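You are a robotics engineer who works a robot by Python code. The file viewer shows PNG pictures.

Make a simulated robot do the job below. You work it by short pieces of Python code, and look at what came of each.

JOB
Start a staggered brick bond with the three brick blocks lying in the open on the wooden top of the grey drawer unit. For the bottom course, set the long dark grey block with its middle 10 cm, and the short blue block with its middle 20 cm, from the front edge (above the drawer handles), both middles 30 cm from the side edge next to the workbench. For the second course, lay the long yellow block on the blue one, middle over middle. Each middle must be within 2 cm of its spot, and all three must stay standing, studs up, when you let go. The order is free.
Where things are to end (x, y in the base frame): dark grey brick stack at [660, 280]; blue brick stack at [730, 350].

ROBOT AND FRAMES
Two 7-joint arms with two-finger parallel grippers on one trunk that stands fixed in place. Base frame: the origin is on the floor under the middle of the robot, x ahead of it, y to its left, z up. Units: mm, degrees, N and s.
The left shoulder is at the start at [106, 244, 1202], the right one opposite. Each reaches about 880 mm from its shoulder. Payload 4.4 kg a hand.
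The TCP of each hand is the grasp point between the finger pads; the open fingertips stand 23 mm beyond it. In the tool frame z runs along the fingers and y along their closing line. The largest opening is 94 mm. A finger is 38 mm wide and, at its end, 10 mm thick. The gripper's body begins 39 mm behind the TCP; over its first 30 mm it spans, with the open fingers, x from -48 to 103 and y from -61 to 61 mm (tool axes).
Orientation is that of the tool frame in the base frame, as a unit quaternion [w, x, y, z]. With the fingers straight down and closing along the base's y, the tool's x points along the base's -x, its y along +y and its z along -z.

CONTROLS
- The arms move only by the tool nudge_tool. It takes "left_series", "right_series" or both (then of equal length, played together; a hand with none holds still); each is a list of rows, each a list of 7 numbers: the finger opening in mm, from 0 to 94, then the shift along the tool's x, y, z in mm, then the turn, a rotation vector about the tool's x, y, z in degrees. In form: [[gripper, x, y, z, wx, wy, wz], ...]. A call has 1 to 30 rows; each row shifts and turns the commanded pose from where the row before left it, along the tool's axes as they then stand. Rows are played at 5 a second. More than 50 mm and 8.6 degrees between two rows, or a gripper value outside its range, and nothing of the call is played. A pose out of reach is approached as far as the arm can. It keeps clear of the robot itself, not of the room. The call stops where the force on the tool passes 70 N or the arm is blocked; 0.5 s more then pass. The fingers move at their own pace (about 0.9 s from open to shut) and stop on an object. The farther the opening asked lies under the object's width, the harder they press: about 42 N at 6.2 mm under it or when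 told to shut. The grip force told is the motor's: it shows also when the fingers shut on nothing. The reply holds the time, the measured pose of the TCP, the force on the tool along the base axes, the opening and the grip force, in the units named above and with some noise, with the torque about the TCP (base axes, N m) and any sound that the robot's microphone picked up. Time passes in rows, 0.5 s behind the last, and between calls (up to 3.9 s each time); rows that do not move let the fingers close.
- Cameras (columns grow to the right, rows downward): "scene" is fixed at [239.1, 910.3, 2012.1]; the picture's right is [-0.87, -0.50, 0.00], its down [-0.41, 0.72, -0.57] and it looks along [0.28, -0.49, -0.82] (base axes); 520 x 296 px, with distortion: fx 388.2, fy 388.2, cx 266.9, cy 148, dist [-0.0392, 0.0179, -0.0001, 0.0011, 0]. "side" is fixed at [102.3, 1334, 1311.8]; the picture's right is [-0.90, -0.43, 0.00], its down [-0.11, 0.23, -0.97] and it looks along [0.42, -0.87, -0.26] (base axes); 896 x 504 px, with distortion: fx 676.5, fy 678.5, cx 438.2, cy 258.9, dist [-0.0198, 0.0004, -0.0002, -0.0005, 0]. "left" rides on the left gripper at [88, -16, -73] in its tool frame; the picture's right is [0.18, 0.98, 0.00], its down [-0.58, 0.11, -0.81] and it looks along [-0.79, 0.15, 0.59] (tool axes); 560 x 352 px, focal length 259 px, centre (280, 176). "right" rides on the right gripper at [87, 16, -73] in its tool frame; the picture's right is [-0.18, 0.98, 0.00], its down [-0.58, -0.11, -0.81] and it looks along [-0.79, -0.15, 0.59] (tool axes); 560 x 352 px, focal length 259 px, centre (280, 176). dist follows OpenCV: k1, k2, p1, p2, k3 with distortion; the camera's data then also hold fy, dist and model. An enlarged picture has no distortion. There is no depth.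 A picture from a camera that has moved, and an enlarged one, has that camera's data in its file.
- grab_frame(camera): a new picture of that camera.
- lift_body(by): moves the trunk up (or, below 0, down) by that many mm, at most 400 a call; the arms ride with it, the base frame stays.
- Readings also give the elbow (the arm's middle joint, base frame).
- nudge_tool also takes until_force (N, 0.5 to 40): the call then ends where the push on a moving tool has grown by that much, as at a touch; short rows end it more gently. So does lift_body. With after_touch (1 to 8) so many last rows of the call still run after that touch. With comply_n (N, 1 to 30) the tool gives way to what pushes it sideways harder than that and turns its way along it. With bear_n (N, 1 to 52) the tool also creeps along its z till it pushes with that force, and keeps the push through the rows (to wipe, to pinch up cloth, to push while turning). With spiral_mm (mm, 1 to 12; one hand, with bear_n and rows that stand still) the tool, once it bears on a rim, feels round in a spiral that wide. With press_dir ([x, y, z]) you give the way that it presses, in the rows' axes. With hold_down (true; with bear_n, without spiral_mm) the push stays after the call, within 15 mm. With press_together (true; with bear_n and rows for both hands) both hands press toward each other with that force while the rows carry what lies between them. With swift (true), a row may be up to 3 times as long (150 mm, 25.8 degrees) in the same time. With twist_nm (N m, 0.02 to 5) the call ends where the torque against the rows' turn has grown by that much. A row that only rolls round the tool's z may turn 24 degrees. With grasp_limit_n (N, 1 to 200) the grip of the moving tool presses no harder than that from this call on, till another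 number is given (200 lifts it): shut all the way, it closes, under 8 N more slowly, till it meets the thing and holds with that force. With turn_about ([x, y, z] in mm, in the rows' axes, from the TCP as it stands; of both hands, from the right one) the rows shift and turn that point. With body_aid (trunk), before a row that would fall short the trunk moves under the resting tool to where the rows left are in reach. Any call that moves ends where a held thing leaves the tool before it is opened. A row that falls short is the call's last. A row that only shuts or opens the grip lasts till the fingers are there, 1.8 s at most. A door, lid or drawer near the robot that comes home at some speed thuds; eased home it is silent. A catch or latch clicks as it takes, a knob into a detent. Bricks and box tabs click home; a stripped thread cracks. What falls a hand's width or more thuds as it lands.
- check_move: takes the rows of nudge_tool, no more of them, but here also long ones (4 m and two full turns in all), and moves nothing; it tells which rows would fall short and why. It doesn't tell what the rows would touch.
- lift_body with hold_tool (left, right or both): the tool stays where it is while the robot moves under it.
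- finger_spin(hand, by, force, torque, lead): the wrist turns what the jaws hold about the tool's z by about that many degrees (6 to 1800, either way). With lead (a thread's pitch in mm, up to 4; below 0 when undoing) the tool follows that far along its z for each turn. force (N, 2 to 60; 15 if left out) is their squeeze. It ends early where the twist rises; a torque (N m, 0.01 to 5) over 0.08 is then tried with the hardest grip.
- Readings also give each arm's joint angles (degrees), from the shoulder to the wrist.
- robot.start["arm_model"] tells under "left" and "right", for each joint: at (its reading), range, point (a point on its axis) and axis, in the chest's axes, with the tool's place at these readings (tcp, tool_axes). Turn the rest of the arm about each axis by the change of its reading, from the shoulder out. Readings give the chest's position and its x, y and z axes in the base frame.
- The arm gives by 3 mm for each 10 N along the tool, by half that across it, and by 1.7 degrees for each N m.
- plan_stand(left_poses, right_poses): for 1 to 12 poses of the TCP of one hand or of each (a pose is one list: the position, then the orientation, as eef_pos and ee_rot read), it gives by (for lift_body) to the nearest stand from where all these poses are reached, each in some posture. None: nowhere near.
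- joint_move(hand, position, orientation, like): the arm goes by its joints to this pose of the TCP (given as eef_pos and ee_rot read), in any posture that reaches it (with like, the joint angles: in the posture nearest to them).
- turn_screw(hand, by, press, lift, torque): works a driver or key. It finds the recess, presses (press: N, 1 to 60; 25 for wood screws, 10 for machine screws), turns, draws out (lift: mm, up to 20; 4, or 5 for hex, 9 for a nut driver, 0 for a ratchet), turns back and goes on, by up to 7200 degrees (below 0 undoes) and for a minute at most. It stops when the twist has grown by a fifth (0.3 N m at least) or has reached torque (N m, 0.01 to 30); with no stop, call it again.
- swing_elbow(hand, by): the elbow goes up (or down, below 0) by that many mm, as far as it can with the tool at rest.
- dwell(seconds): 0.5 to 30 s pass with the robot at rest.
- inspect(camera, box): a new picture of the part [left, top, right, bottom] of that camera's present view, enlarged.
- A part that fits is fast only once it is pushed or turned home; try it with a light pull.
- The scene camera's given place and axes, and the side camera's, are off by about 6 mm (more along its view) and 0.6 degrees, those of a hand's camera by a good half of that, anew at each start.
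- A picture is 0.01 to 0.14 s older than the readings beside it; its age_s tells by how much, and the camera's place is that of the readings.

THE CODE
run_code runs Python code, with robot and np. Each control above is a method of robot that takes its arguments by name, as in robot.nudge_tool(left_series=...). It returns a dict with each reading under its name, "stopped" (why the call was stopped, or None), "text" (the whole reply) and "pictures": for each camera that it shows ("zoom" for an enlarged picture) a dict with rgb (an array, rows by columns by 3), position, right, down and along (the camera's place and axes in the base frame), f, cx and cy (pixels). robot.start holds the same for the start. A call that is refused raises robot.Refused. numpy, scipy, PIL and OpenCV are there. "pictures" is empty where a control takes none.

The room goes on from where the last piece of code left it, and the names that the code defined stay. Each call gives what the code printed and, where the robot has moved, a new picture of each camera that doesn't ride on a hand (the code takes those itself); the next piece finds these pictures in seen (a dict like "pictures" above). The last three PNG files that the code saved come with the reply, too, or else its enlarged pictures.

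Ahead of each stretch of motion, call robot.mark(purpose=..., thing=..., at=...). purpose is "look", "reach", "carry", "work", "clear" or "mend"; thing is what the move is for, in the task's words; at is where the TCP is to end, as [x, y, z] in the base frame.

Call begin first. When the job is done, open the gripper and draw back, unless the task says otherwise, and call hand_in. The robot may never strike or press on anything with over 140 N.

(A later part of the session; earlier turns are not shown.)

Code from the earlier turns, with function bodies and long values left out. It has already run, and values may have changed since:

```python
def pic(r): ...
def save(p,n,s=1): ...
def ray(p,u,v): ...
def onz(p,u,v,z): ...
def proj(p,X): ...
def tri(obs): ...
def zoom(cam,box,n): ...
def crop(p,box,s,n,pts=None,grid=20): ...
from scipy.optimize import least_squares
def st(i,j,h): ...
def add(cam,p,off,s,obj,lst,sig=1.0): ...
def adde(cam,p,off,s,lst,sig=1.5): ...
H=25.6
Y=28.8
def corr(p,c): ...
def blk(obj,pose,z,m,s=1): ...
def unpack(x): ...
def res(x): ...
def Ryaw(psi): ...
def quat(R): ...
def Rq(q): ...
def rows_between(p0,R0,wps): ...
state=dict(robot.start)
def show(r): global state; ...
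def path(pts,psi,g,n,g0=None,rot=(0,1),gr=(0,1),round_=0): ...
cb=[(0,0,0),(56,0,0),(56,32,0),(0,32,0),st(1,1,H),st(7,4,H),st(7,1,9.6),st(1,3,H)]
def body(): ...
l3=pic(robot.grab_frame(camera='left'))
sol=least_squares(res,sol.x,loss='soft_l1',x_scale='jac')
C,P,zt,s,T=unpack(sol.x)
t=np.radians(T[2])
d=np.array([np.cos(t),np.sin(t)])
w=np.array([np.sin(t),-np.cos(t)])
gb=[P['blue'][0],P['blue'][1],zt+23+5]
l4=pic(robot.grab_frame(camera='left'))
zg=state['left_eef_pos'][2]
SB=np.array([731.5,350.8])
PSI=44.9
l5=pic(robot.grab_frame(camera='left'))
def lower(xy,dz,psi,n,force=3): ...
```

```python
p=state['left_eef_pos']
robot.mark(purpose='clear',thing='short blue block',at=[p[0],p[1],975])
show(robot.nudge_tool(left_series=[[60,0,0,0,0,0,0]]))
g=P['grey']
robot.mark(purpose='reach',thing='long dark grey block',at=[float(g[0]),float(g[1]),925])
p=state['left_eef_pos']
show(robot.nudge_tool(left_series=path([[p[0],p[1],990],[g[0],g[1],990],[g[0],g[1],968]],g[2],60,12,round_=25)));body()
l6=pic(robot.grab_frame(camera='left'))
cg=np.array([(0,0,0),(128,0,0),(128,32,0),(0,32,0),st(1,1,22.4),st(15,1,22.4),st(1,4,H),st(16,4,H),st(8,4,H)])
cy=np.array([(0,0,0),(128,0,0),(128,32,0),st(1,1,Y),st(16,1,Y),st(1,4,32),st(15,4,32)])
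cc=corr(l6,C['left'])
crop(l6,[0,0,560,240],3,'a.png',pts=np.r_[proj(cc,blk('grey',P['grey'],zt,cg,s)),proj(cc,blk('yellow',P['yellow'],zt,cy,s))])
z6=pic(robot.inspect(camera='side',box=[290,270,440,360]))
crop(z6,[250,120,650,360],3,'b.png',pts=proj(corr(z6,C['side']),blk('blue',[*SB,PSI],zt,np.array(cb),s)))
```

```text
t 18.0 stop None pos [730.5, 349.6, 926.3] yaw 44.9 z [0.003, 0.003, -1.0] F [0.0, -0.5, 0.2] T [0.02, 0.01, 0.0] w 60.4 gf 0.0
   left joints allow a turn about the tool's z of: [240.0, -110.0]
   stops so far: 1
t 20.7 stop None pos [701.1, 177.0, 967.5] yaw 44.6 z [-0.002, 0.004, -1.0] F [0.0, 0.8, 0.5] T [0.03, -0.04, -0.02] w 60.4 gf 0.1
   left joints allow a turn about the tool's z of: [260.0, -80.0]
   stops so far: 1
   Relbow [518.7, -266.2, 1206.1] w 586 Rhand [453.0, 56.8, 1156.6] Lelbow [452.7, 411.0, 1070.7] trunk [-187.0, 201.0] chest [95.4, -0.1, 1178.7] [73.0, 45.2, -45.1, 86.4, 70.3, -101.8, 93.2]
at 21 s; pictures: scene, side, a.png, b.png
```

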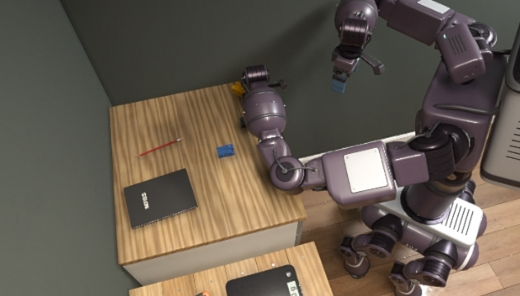

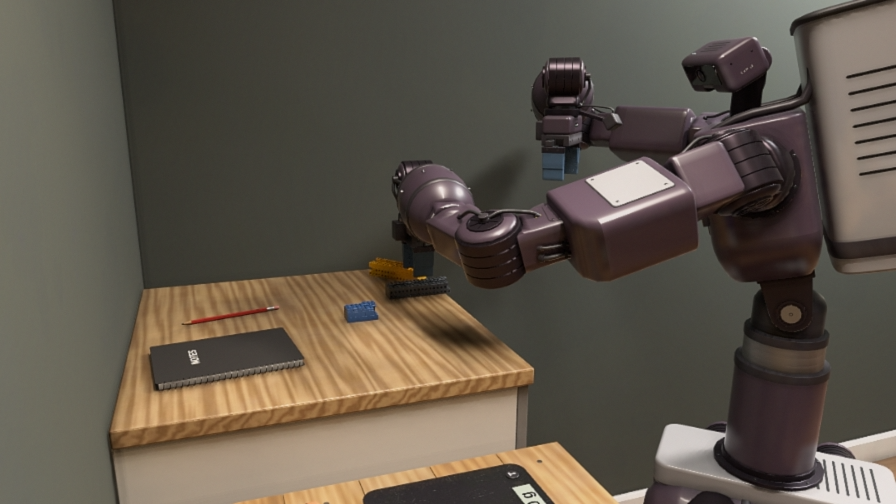

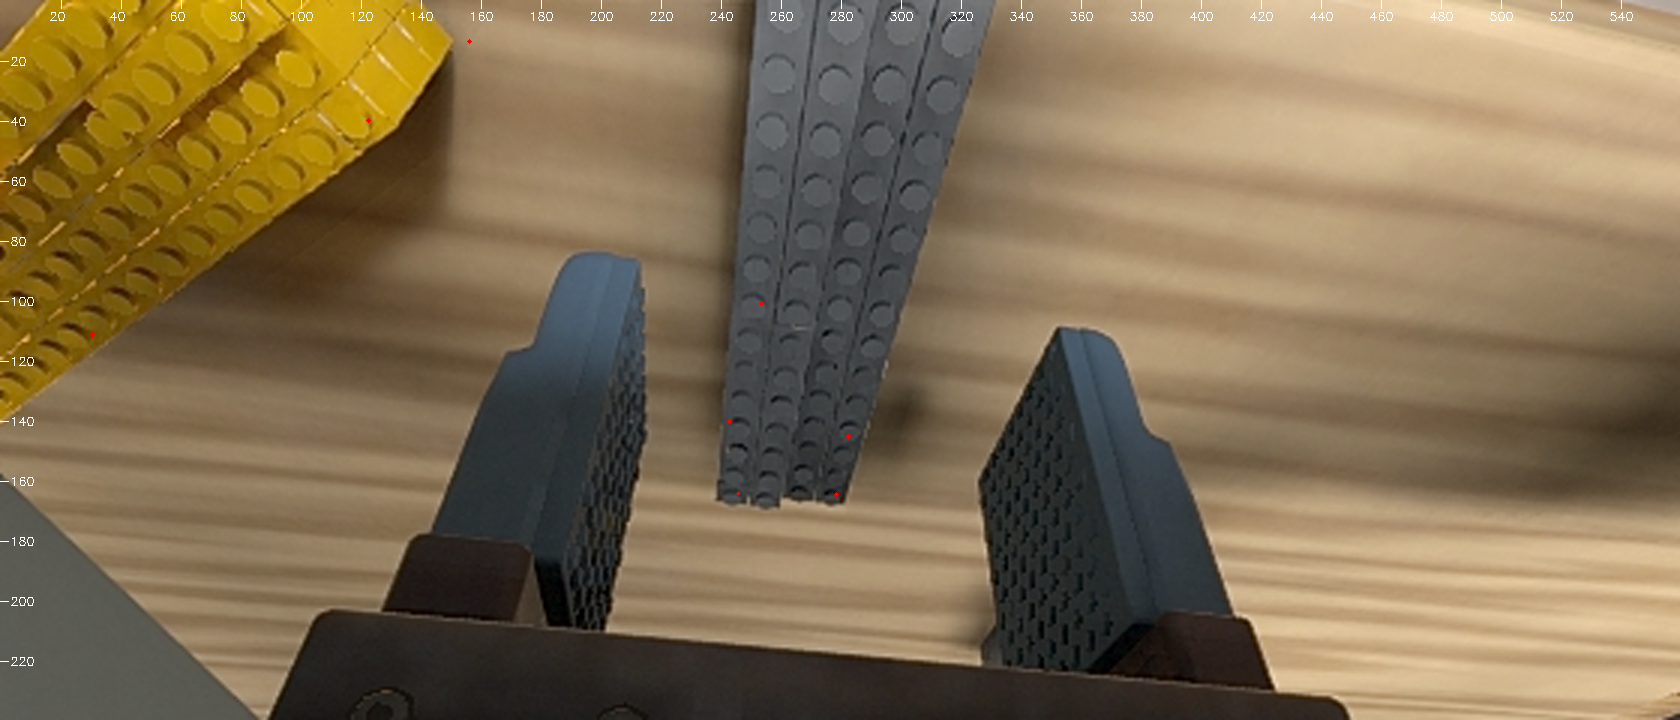

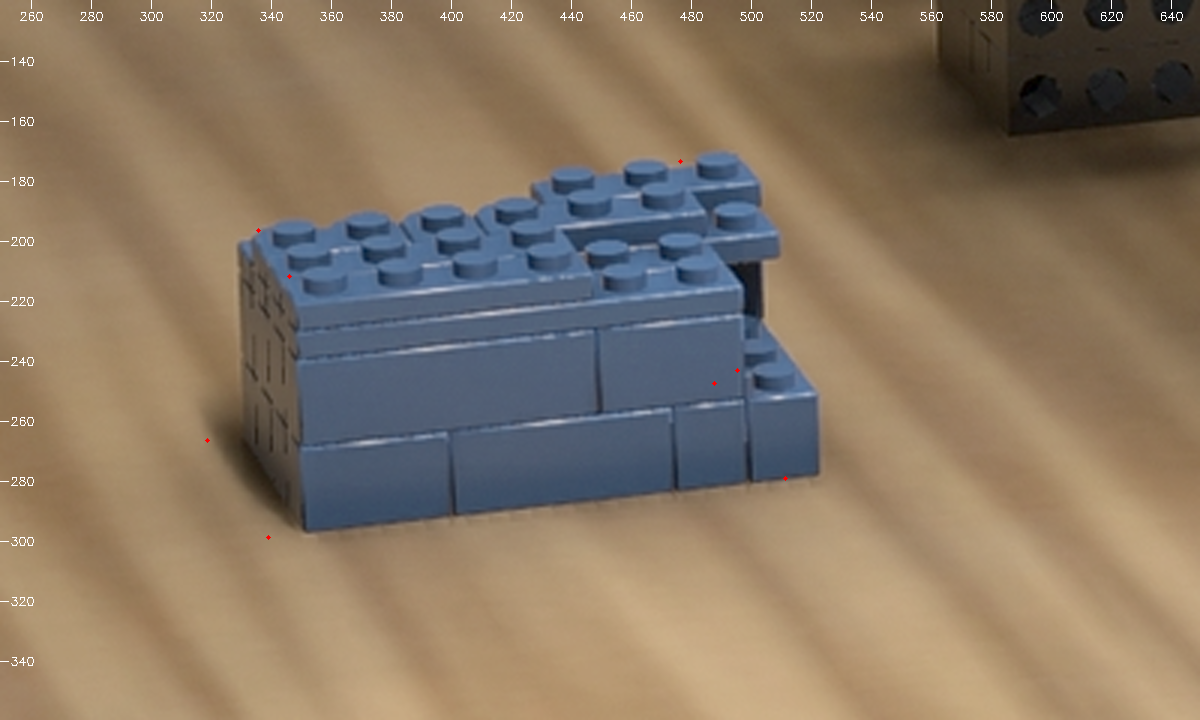

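```python
add('left',l6,(0,0),3,'grey',[(st(8,4,H),(753,306)),(st(1,4,H),(731,495)),(st(1,1,22.4),(832,497)),(st(13,4,H),(778,74)),(st(13,1,22.4),(941,96))],1.0)
add('left',l6,(0,0),3,'yellow',[(st(16,1,Y),(349,118)),((128,0,0),(452,42)),(st(16,2,Y),(296,68))],1.5)
sol=least_squares(res,sol.x,loss='soft_l1',x_scale='jac');C,P,zt,s,T=unpack(sol.x);print(C,P,zt,s,T,sep='\n');print(np.abs(sol.fun).max())
t=np.radians(T[2]);d=np.array([np.cos(t),np.sin(t)]);w=np.array([np.sin(t),-np.cos(t)])
print(T[:2]+300*w+100*d,T[:2]+300*w+200*d)
z7=pic(robot.inspect(camera='scene',box=[185,125,270,175]))
crop(z7,[180,90,320,220],6,'c.png',pts=proj(corr(z7,C['scene']),blk('blue',[*(SB-3.7*d),PSI],zt,np.array(cb),s)))
g=P['grey']
show(robot.nudge_tool(left_series=path([[g[0],g[1],zt+28]],g[2],60,4)))
l7=pic(robot.grab_frame(camera='left'))
cc=corr(l7,C['left'])
crop(l7,[0,0,560,240],3,'a.png',pts=np.r_[proj(cc,blk('grey',P['grey'],zt,cg,s)),proj(cc,blk('yellow',P['yellow'],zt,cy,s))])
if state['stopped'] is None and abs(state['left_contact_force'][2])<3:
    show(robot.nudge_tool(left_series=[[0,0,0,0,0,0,0]],grasp_limit_n=25))
l8=pic(robot.grab_frame(camera='left'))
crop(l8,[130,0,430,240],3,'b.png',pts=proj(corr(l8,C['left']),blk('grey',P['grey'],zt,cg,s)))
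```

```text
{'scene': array([ -0.38,  -0.17,  -0.07,  -0.54,   1.7 , -12.43]), 'side': array([ 0.19, -0.22, -0.11,  3.04, -2.24,  4.22]), 'left': array([ 0.09, -0.02, -0.03,  0.2 , -0.23,  0.64]), 'right': array([ 0.14, -0.2 ,  0.12, -0.76,  0.52,  5.87])}
{'blue': array([530.35, 454.08,  45.18]), 'grey': array([702.86, 174.78,  44.87]), 'yellow': array([797.4 ,  91.98,  -5.6 ])}
896.9610682099486
0.9973553167855356
[378.95 421.39  44.99 581.18 619.01]
3.182274921743481
[661.76 279.9 ] [732.48 350.59]
t 22.0 stop None pos [700.9, 174.9, 925.5] yaw 44.6 z [-0.002, 0.004, -1.0] F [-0.2, 0.6, 0.5] T [-0.02, -0.01, -0.01] w 60.4 gf 0.0
   left joints allow a turn about the tool's z of: [260.0, -90.0]
   stops so far: 1
t 23.5 stop None pos [700.8, 175.0, 925.8] yaw 44.6 z [0.0, -0.006, -1.0] F [0.2, -0.4, 0.6] T [0.01, 0.02, -0.01] w 31.3 gf 23.6
   left joints allow a turn about the tool's z of: [260.0, -90.0]
   stops so far: 1
at 24 s; pictures: scene, side, c.png, a.png, b.png
```

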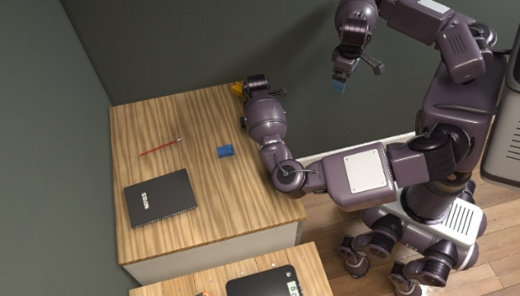

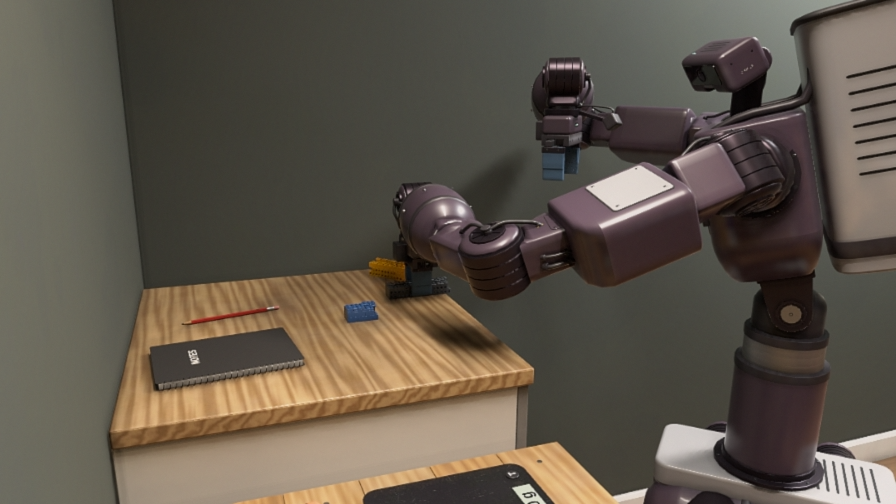

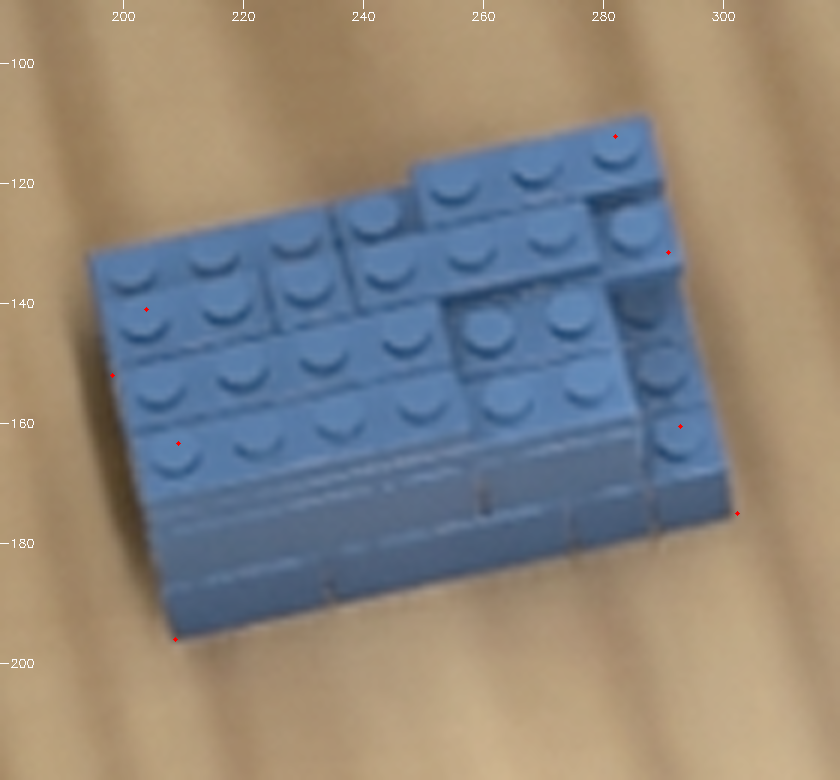

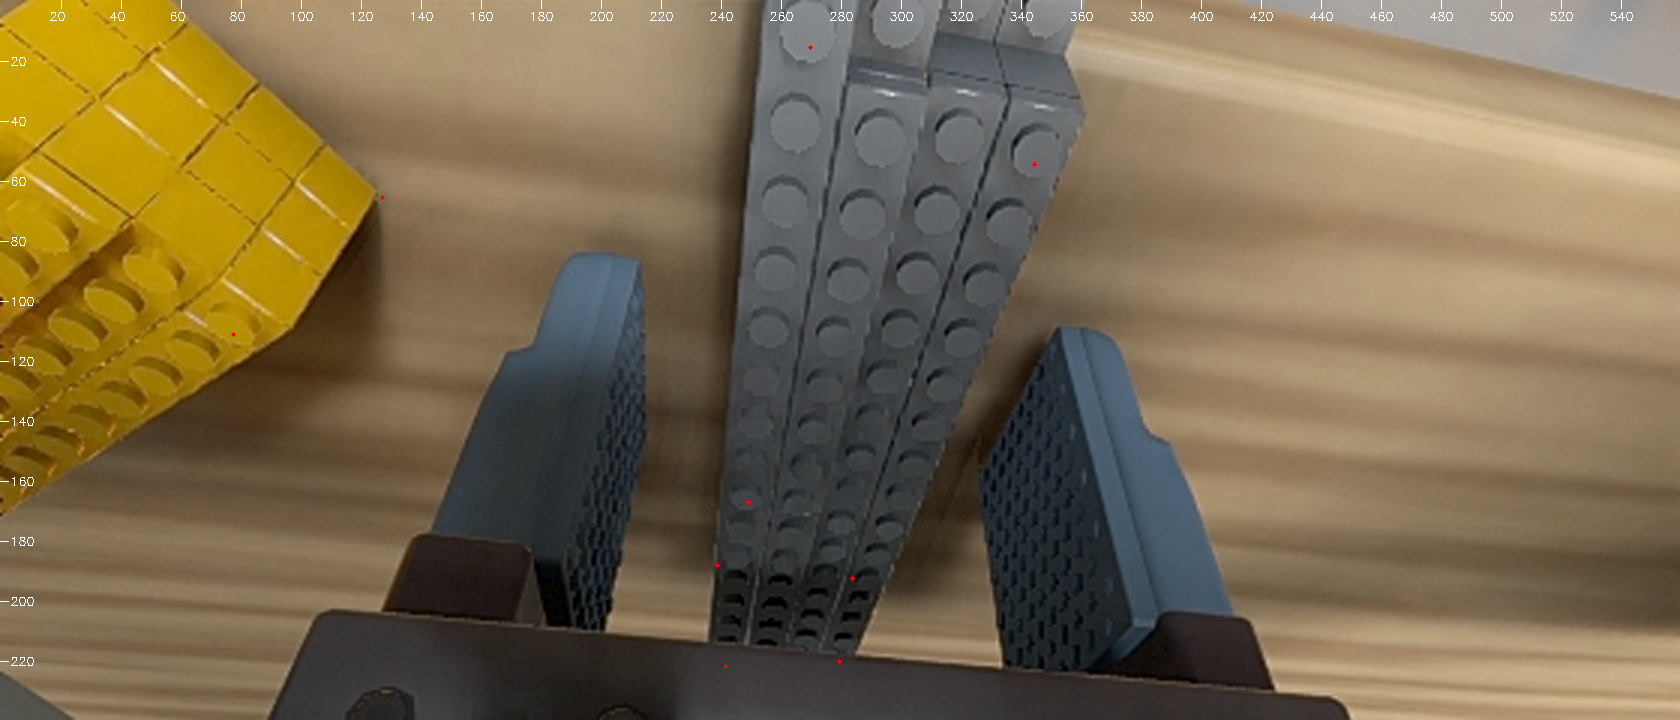

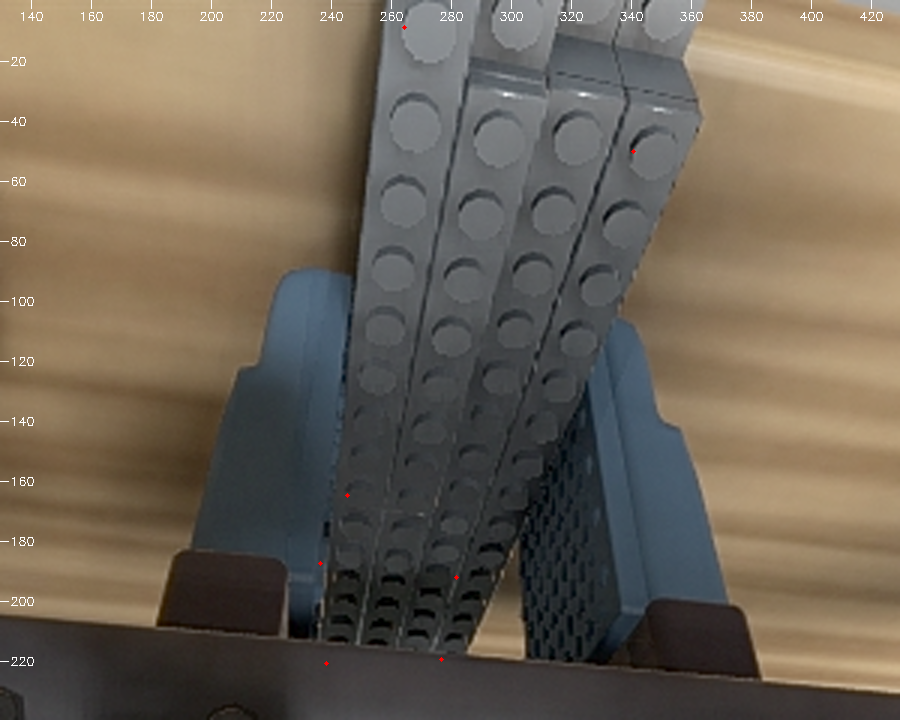

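```python
zg=state['left_eef_pos'][2];p=state['left_eef_pos']
TG=np.array([658.0,278.8])
robot.mark(purpose='carry',thing='long dark grey block',at=[*map(float,TG),float(zg)])
show(robot.nudge_tool(left_series=path([[p[0],p[1],zg+38],[*TG,zg+38],[*TG,zg+6]],PSI,0,10,round_=25)));body()
z8=zoom('side',[320,270,470,360],'b.png')
```

```text
t 25.9 stop None pos [660.3, 276.8, 932.9] yaw 45.2 z [-0.005, 0.002, -1.0] F [-0.3, -0.5, -1.2] T [0.01, -0.01, 0.01] w 31.3 gf 24.1
   left joints allow a turn about the tool's z of: [260.0, -90.0]
   stops so far: 1
   Relbow [518.7, -266.2, 1206.1] w 585 Rhand [452.9, 57.0, 1156.8] Lelbow [390.5, 491.7, 1064.9] trunk [-187.0, 201.0] chest [95.4, 0.1, 1178.6] [62.1, 57.9, -42.2, 95.5, 72.2, -96.7, 88.9]
b.png (506, 896, 3) 3809.1 691.3 -62.5
at 26 s; pictures: scene, side, b.png
```

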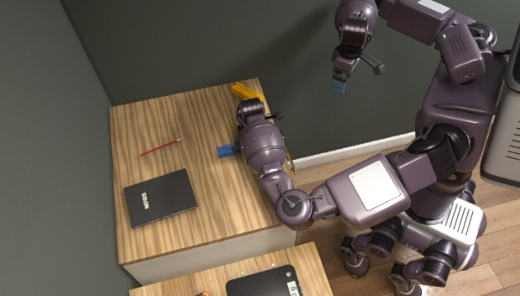

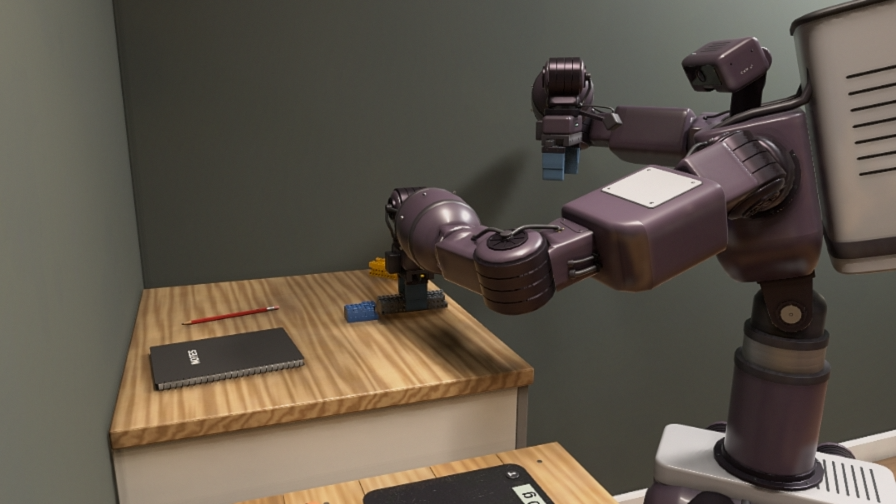

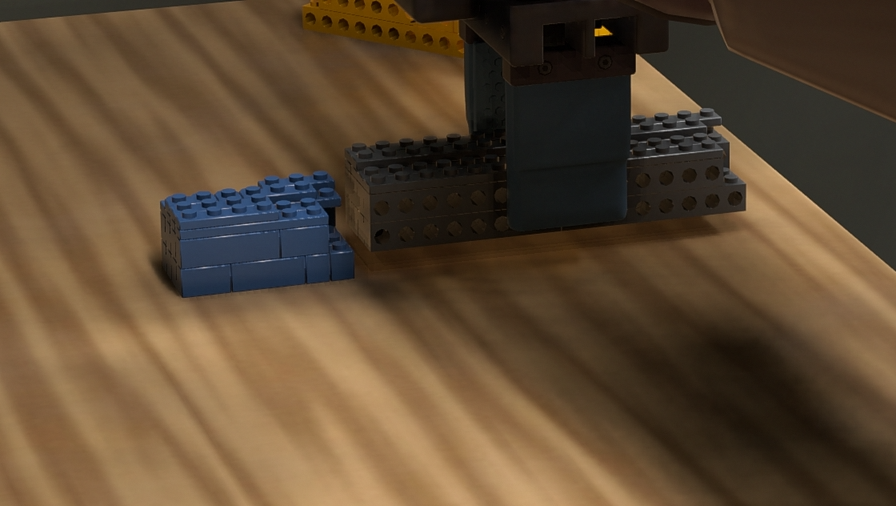

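```python
show(lower([658.8,278.3],12,PSI,6))
z8=zoom('side',[320,270,470,360],'b.png')
y=P['yellow']
wps=[(60,[659,278,990],Ryaw(45)),(60,[y[0],y[1],990],Ryaw(y[2])),(60,[y[0],y[1],925],Ryaw(y[2])),(60,[y[0],y[1],985],Ryaw(y[2])),(60,[728,349,985],Ryaw(45)),(60,[728,349,950],Ryaw(45))]
print(robot.check_move(left_series=rows_between(state['left_eef_pos'],Rq(state['left_ee_rot']),wps))['text'])
```

```text
t 27.5 stop stopped in row 5 (left hand): the force on the tool changed by as much as was asked; the commanded pose now lies on the row's line, as far along as the tool got pos [657.3, 279.7, 925.4] yaw 45.3 z [-0.004, -0.002, -1.0] F [0.4, 0.1, 0.2] T [-0.11, 0.05, -0.02] w 31.3 gf 24.0
   left joints allow a turn about the tool's z of: [260.0, -90.0]
   stops so far: 1
   stopped in row 5 (left hand): the force on the tool changed by as much as was asked; the commanded pose now lies on the row's line, as far along as the tool got
b.png (506, 896, 3) 3809.1 691.3 -62.5
every row is in reach
at 27 s; pictures: scene, side, b.png
```

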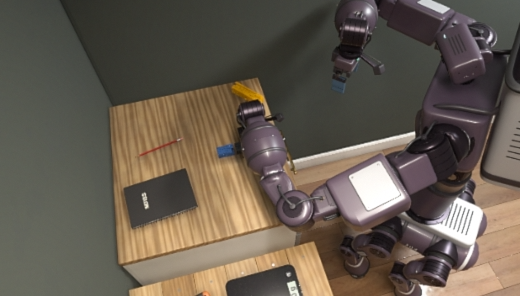

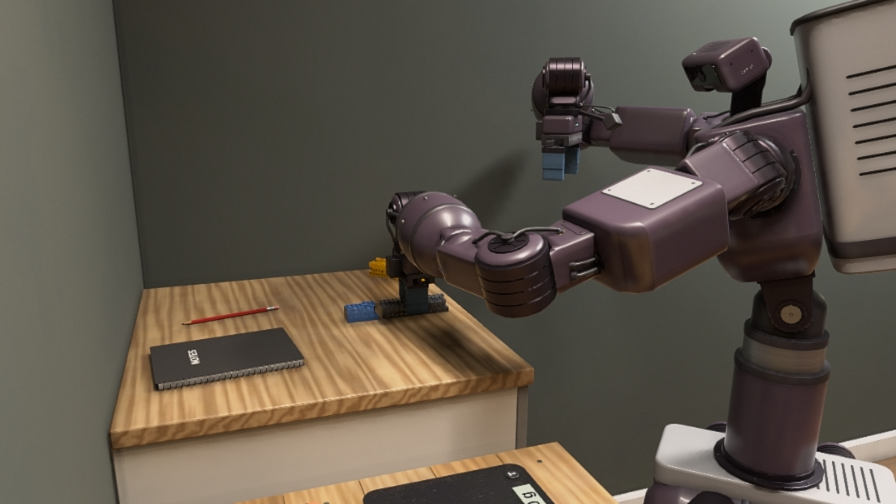

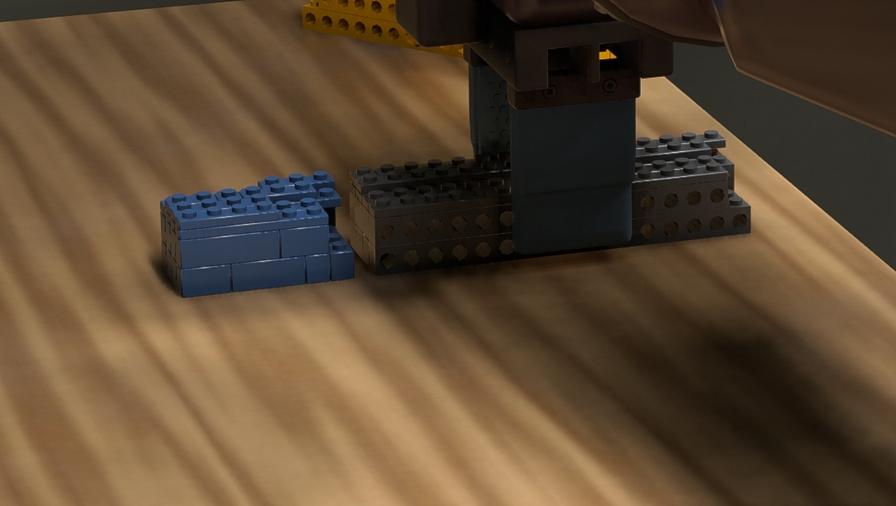

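```python
p=state['left_eef_pos']
robot.mark(purpose='clear',thing='long dark grey block',at=[p[0],p[1],975])
show(robot.nudge_tool(left_series=[[62,0,0,0,0,0,0]]))
y=P['yellow']
robot.mark(purpose='reach',thing='long yellow block',at=[float(y[0]),float(y[1]),926])
p=state['left_eef_pos']
show(robot.nudge_tool(left_series=path([[p[0],p[1],992],[y[0],y[1],992],[y[0],y[1],972]],y[2],62,15,rot=(0.15,0.95),round_=25)));body()
l9=pic(robot.grab_frame(camera='left'))
cy2=np.array([(0,0,0),(128,0,0),(128,32,0),st(1,1,Y),st(16,1,Y),st(1,4,32),st(15,4,32),st(13,3,32),st(8,1,Y),st(8,4,32)])
crop(l9,[130,0,430,240],4,'a.png',pts=proj(corr(l9,C['left']),blk('yellow',P['yellow'],zt,cy2,s)))
z9=pic(robot.inspect(camera='side',box=[320,270,470,360]))
crop(z9,[130,100,780,330],2,'b.png',grid=50)
z10=pic(robot.inspect(camera='scene',box=[205,120,290,170]))
crop(z10,[100,60,440,250],4,'c.png')
```

```text
t 28.4 stop None pos [657.3, 279.7, 925.4] yaw 45.0 z [-0.002, -0.001, -1.0] F [-1.1, 0.1, -0.7] T [0.0, -0.02, 0.0] w 61.7 gf 0.1
   left joints allow a turn about the tool's z of: [260.0, -90.0]
   stops so far: 1
t 31.9 stop None pos [799.0, 94.6, 972.8] yaw -5.4 z [-0.004, 0.006, -1.0] F [0.2, 0.3, 0.2] T [-0.01, -0.04, 0.0] w 61.7 gf 0.0
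   left joints allow a turn about the tool's z of: [200.0, -140.0]
   stops so far: 1
   Relbow [518.7, -266.2, 1206.1] w 585 Rhand [452.9, 56.8, 1156.8] Lelbow [507.9, 279.6, 1116.6] trunk [-187.0, 202.0] chest [95.4, 0.0, 1178.6] [88.3, 28.1, -52.7, 51.8, 68.9, -95.5, 32.2]
at 32 s; pictures: scene, side, a.png, b.png, c.png
```

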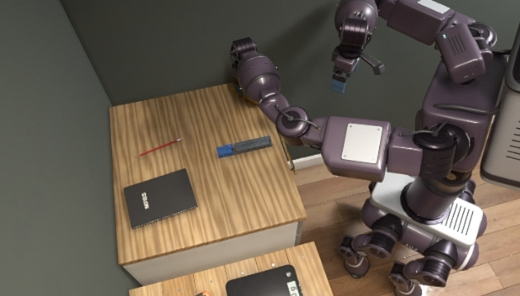

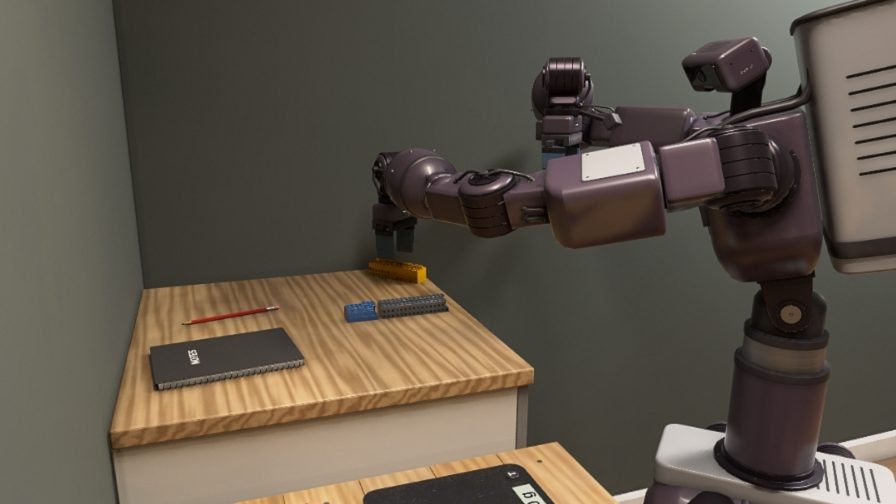

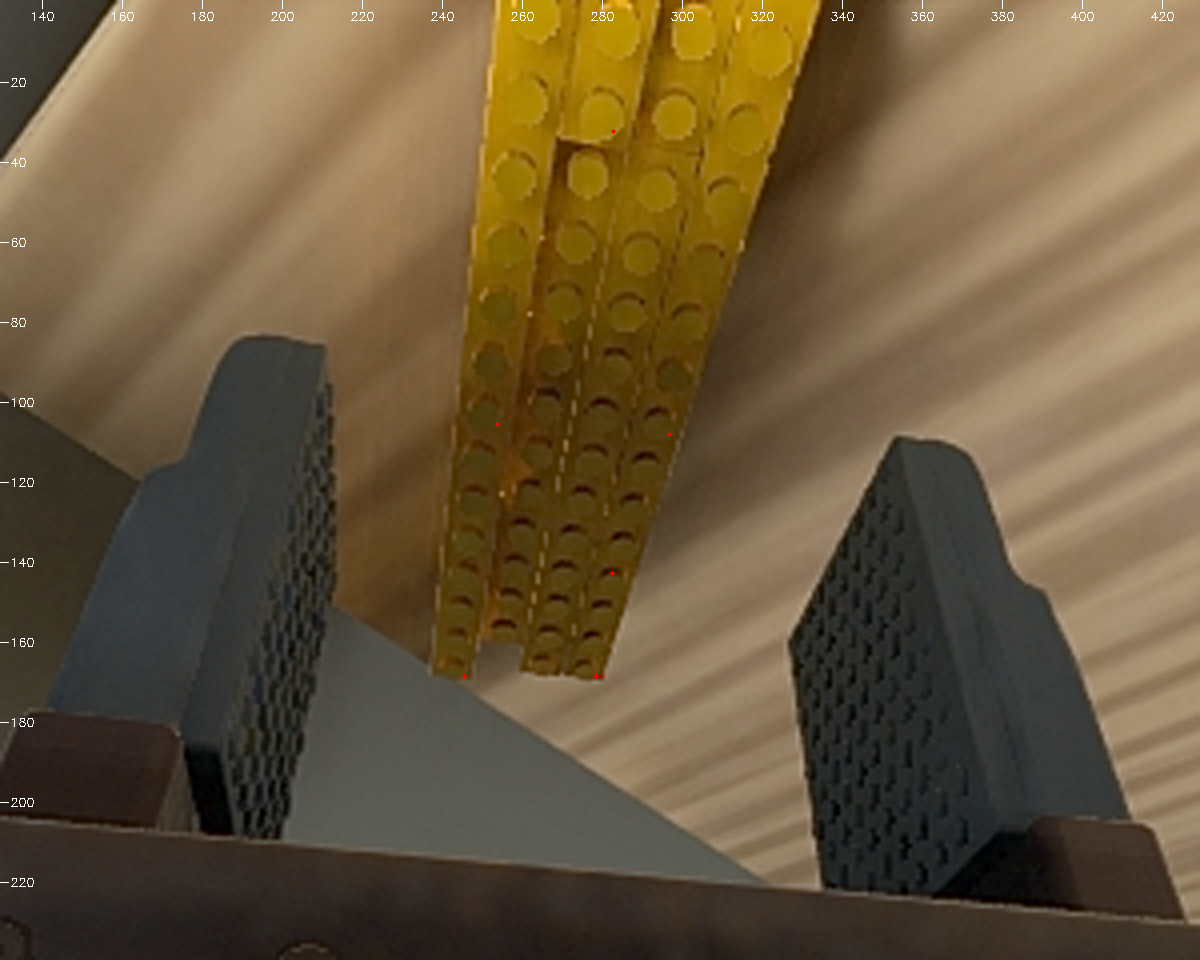

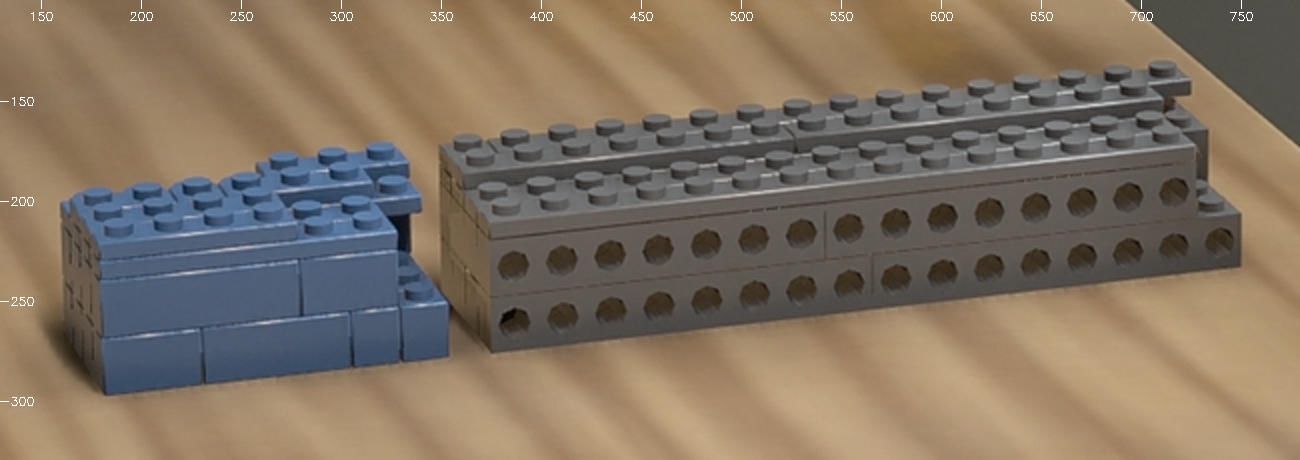

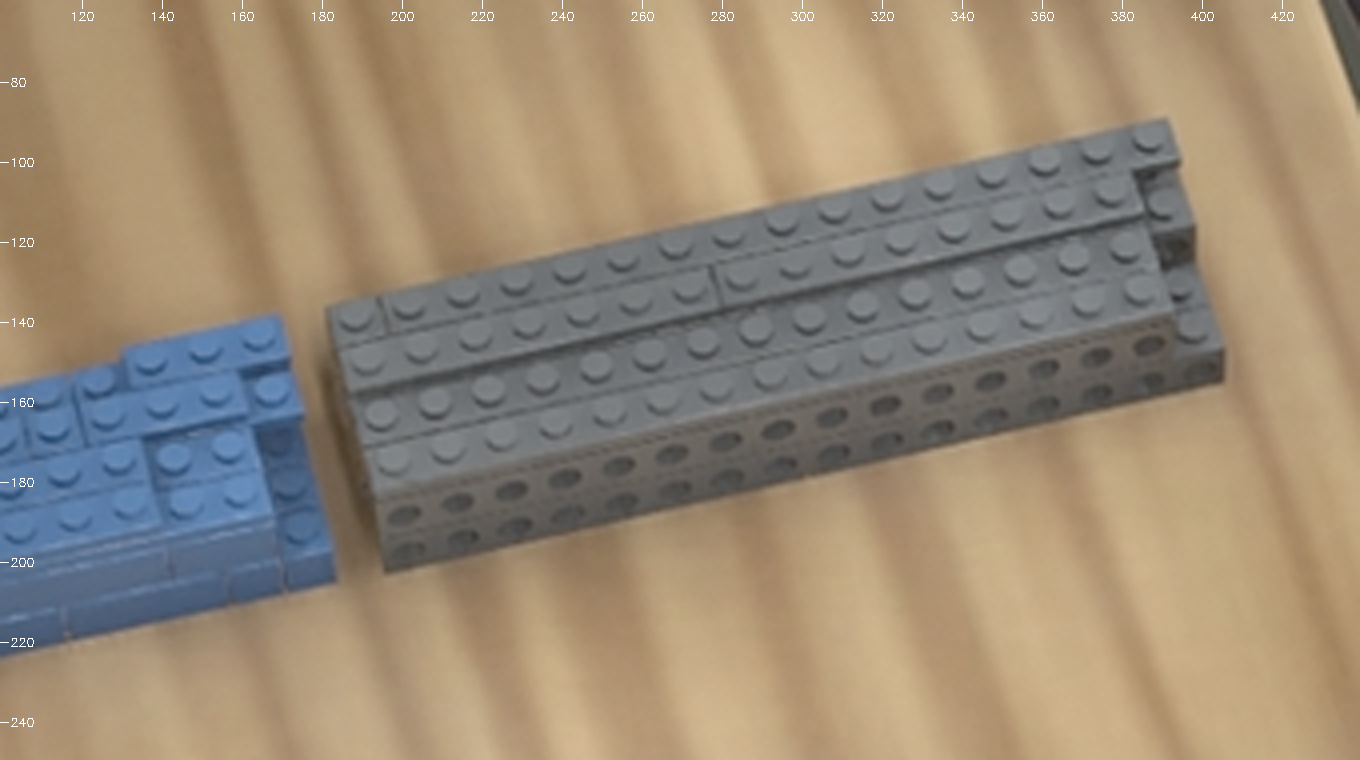

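```python
def fit(obj,views,x0,z=None):
    def r(x):
        o=[]
        for cam,p,off,sc,lst in views:
            m=np.array([a for a,b in lst],float);uv=np.array([[off[0]+(b[0]+.5)/sc-.5,off[1]+(b[1]+.5)/sc-.5] for a,b in lst])
            o+=list((proj(corr(p,C[cam]),blk(obj,x[:3],x[3] if z is None else z,m,s))-uv).ravel())
        return np.array(o)
    so=least_squares(r,x0);print(obj,so.x,'rms px',np.sqrt(np.mean(so.fun**2)).round(2),'from front/side',((so.x[:2]-T[:2])@d).round(1),((so.x[:2]-T[:2])@w).round(1));return so.x
B2=fit('blue',[('side',z9,(130,100),2,[(st(1,1,H),(119,226)),(st(7,4,H),(380,148)),((0,0,0),(105,394)),((56,0,0),(448,356))]),('scene',z7,(180,90),6,[(st(1,1,H),(175,455)),(st(7,4,H),(615,148)),(st(1,3,H),(143,322)),(st(7,1,9.6),(678,439))])],[730,350,45],zt)
G2=fit('grey',[('side',z9,(130,100),2,[(st(1,1,22.4),(506,203)),(st(16,4,H),(1162,66)),((0,0,0),(493,351)),((128,0,0),(1241,265))]),('scene',z10,(100,60),4,[(st(1,1,22.4),(394,459)),(st(16,4,H),(1149,136)),(st(1,4,H),(355,316)),(st(15,1,22.4),(1140,290))])],[660,280,45],zt)
Y1=fit('yellow',[('left',l9,(130,0),4,[(st(13,3,32),(602,114)),(st(13,4,32),(523,102)),(st(13,1,Y),(747,130)),(st(8,4,32),(485,413)),(st(8,1,Y),(657,422)),(st(1,4,32),(452,669)),(st(1,1,Y),(586,671))])],[797,92,-5],zt)
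show(robot.nudge_tool(left_series=path([[Y1[0],Y1[1],zt+28.5]],Y1[2],62,4)))
if state['stopped'] is None and abs(state['left_contact_force'][2])<3:
    show(robot.nudge_tool(left_series=[[0,0,0,0,0,0,0]],grasp_limit_n=25))
body()
l10=pic(robot.grab_frame(camera='left'));grip=dict(state)
crop(l10,[130,0,430,240],4,'a.png',pts=proj(corr(l10,C['left']),blk('yellow',Y1,zt,cy2,s)))
z11=zoom('side',[330,220,480,310],'b.png')
```

```text
blue [728.46 348.94  44.91] rms px 1.01 from front/side 196.0 298.3
grey [658.67 279.2   45.18] rms px 0.84 from front/side 97.3 298.3
yellow [795.86  90.35  -5.95] rms px 0.33 from front/side 60.9 528.9
t 33.3 stop None pos [795.8, 87.2, 922.1] yaw -6.0 z [0.004, -0.0, -1.0] F [0.3, -0.1, 0.2] T [0.0, -0.02, -0.01] w 61.7 gf 0.1
   left joints allow a turn about the tool's z of: [200.0, -150.0]
   stops so far: 1
t 35.1 stop None pos [795.9, 87.3, 922.3] yaw -6.0 z [0.004, -0.0, -1.0] F [-0.1, -0.2, -0.1] T [-0.02, 0.03, 0.02] w 31.7 gf 24.3
   left joints allow a turn about the tool's z of: [200.0, -150.0]
   stops so far: 1
   Relbow [518.7, -266.2, 1206.1] w 585 Rhand [452.9, 56.8, 1156.7] Lelbow [501.5, 273.3, 1092.9] trunk [-187.0, 202.0] chest [95.3, 0.0, 1178.7] [85.6, 26.3, -55.1, 50.1, 68.4, -90.4, 31.5]
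b.png (506, 896, 3) 3812.7 634.9 218.4
at 35 s; pictures: scene, side, a.png, b.png
```

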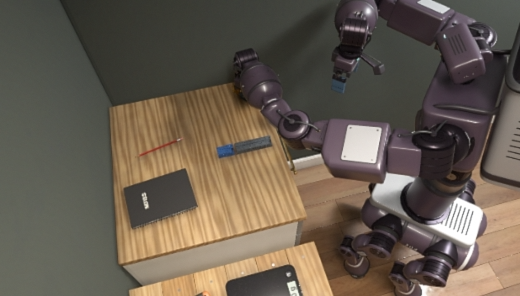

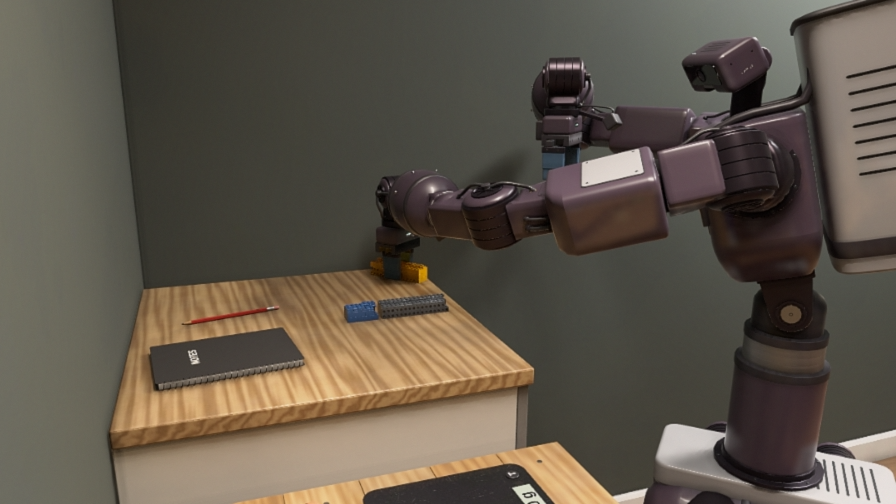

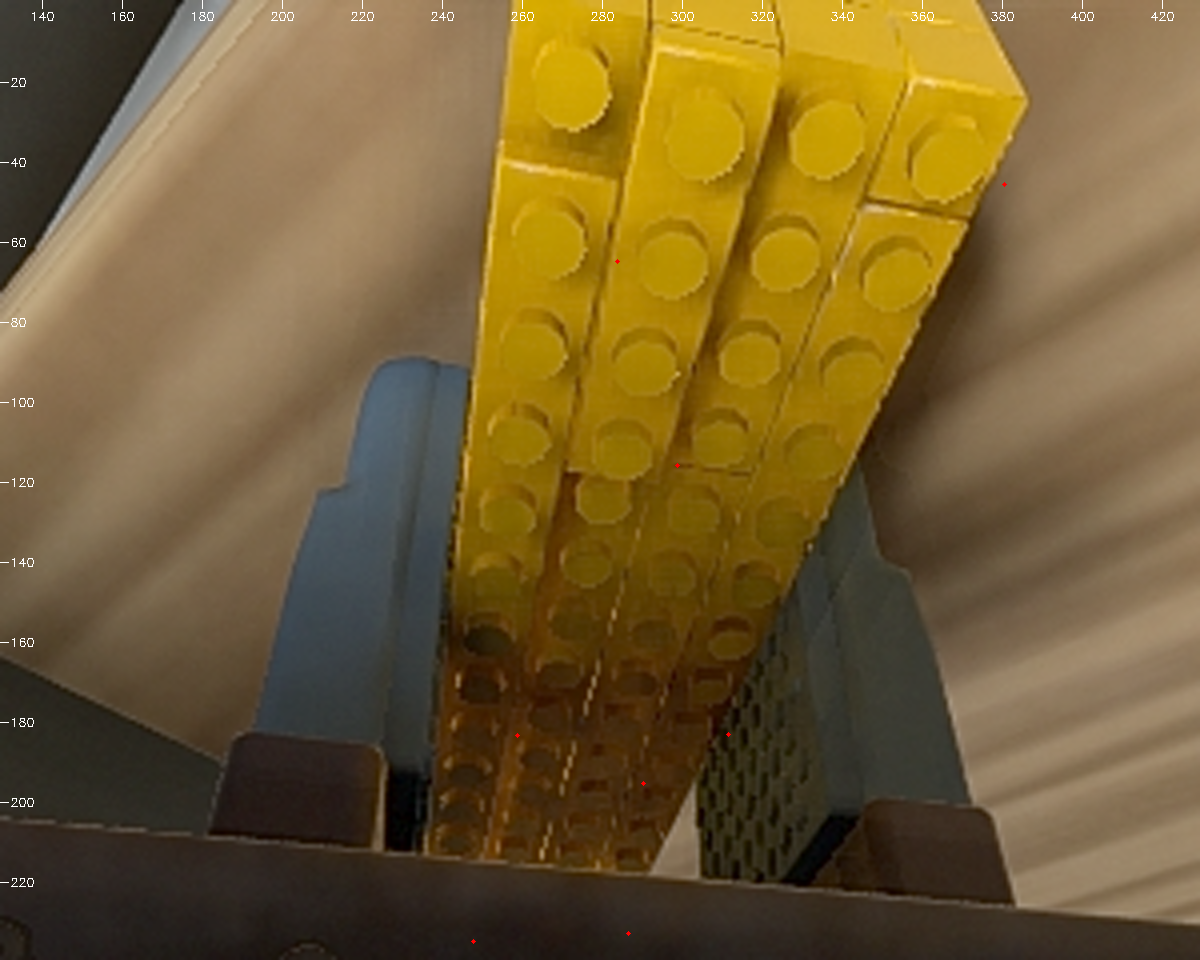

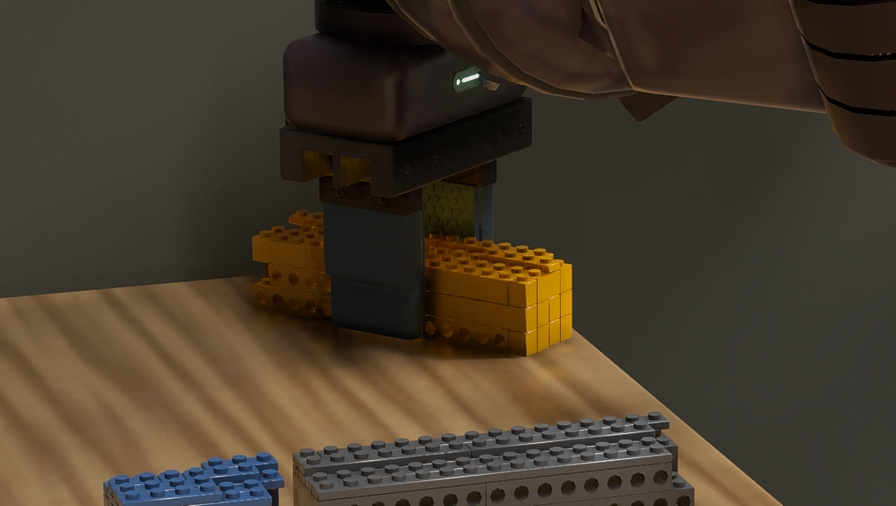

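```python
Y2=fit('yellow',[('left',l10,(130,0),4,[(st(13,3,32),(623,453)),(st(15,4,32),(550,242)),(st(16,1,Y),(946,162)),(st(16,4,Y),(571,88)),(st(10,4,32),(489,639)),(st(10,1,Y),(730,641)),(st(16,3,32),(704,138))])],[797,92,-5,zt])
gp=np.array(grip['left_eef_pos']);gR=Rq(grip['left_ee_rot']);offt=gR.inv().apply(np.array([Y2[0],Y2[1],Y2[3]])-gp);print('in hand',offt)
TY=B2[:2]-Ryaw(45).apply([offt[0],0,0])[:2];print(TY)
zy=gp[2]+27.3
robot.mark(purpose='carry',thing='long yellow block',at=[*map(float,TY),float(zy)])
show(robot.nudge_tool(left_series=path([[gp[0],gp[1],zy+35],[*TY,zy+35],[*TY,zy+8]],45,0,17,rot=(0.12,0.88),round_=25)));body()
z12=pic(robot.inspect(camera='side',box=[305,255,455,345]))
crop(z12,[100,100,700,420],2,'b.png',grid=50)
l11=pic(robot.grab_frame(camera='left'))
crop(l11,[130,0,430,240],4,'a.png',pts=proj(corr(l11,C['left']),blk('grey',G2,zt,cg,s)))
```

```text
yellow [794.45  85.89  -5.97 897.73] rms px 0.19 from front/side 56.7 531.0
in hand [ 1.39 -1.56 24.56]
[729.45 349.93]
t 39.0 stop None pos [728.7, 350.6, 959.2] yaw 44.9 z [0.001, -0.002, -1.0] F [-0.2, 0.2, -1.4] T [0.04, -0.01, 0.02] w 31.6 gf 24.0
   left joints allow a turn about the tool's z of: [240.0, -100.0]
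   stops so far: 1
   Relbow [518.7, -266.2, 1206.1] w 585 Rhand [453.0, 57.0, 1156.7] Lelbow [410.4, 485.1, 1092.7] trunk [-187.0, 202.0] chest [95.7, 0.1, 1178.3] [68.3, 58.0, -42.0, 77.1, 73.6, -96.1, 72.8]
at 39 s; pictures: scene, side, b.png, a.png
```

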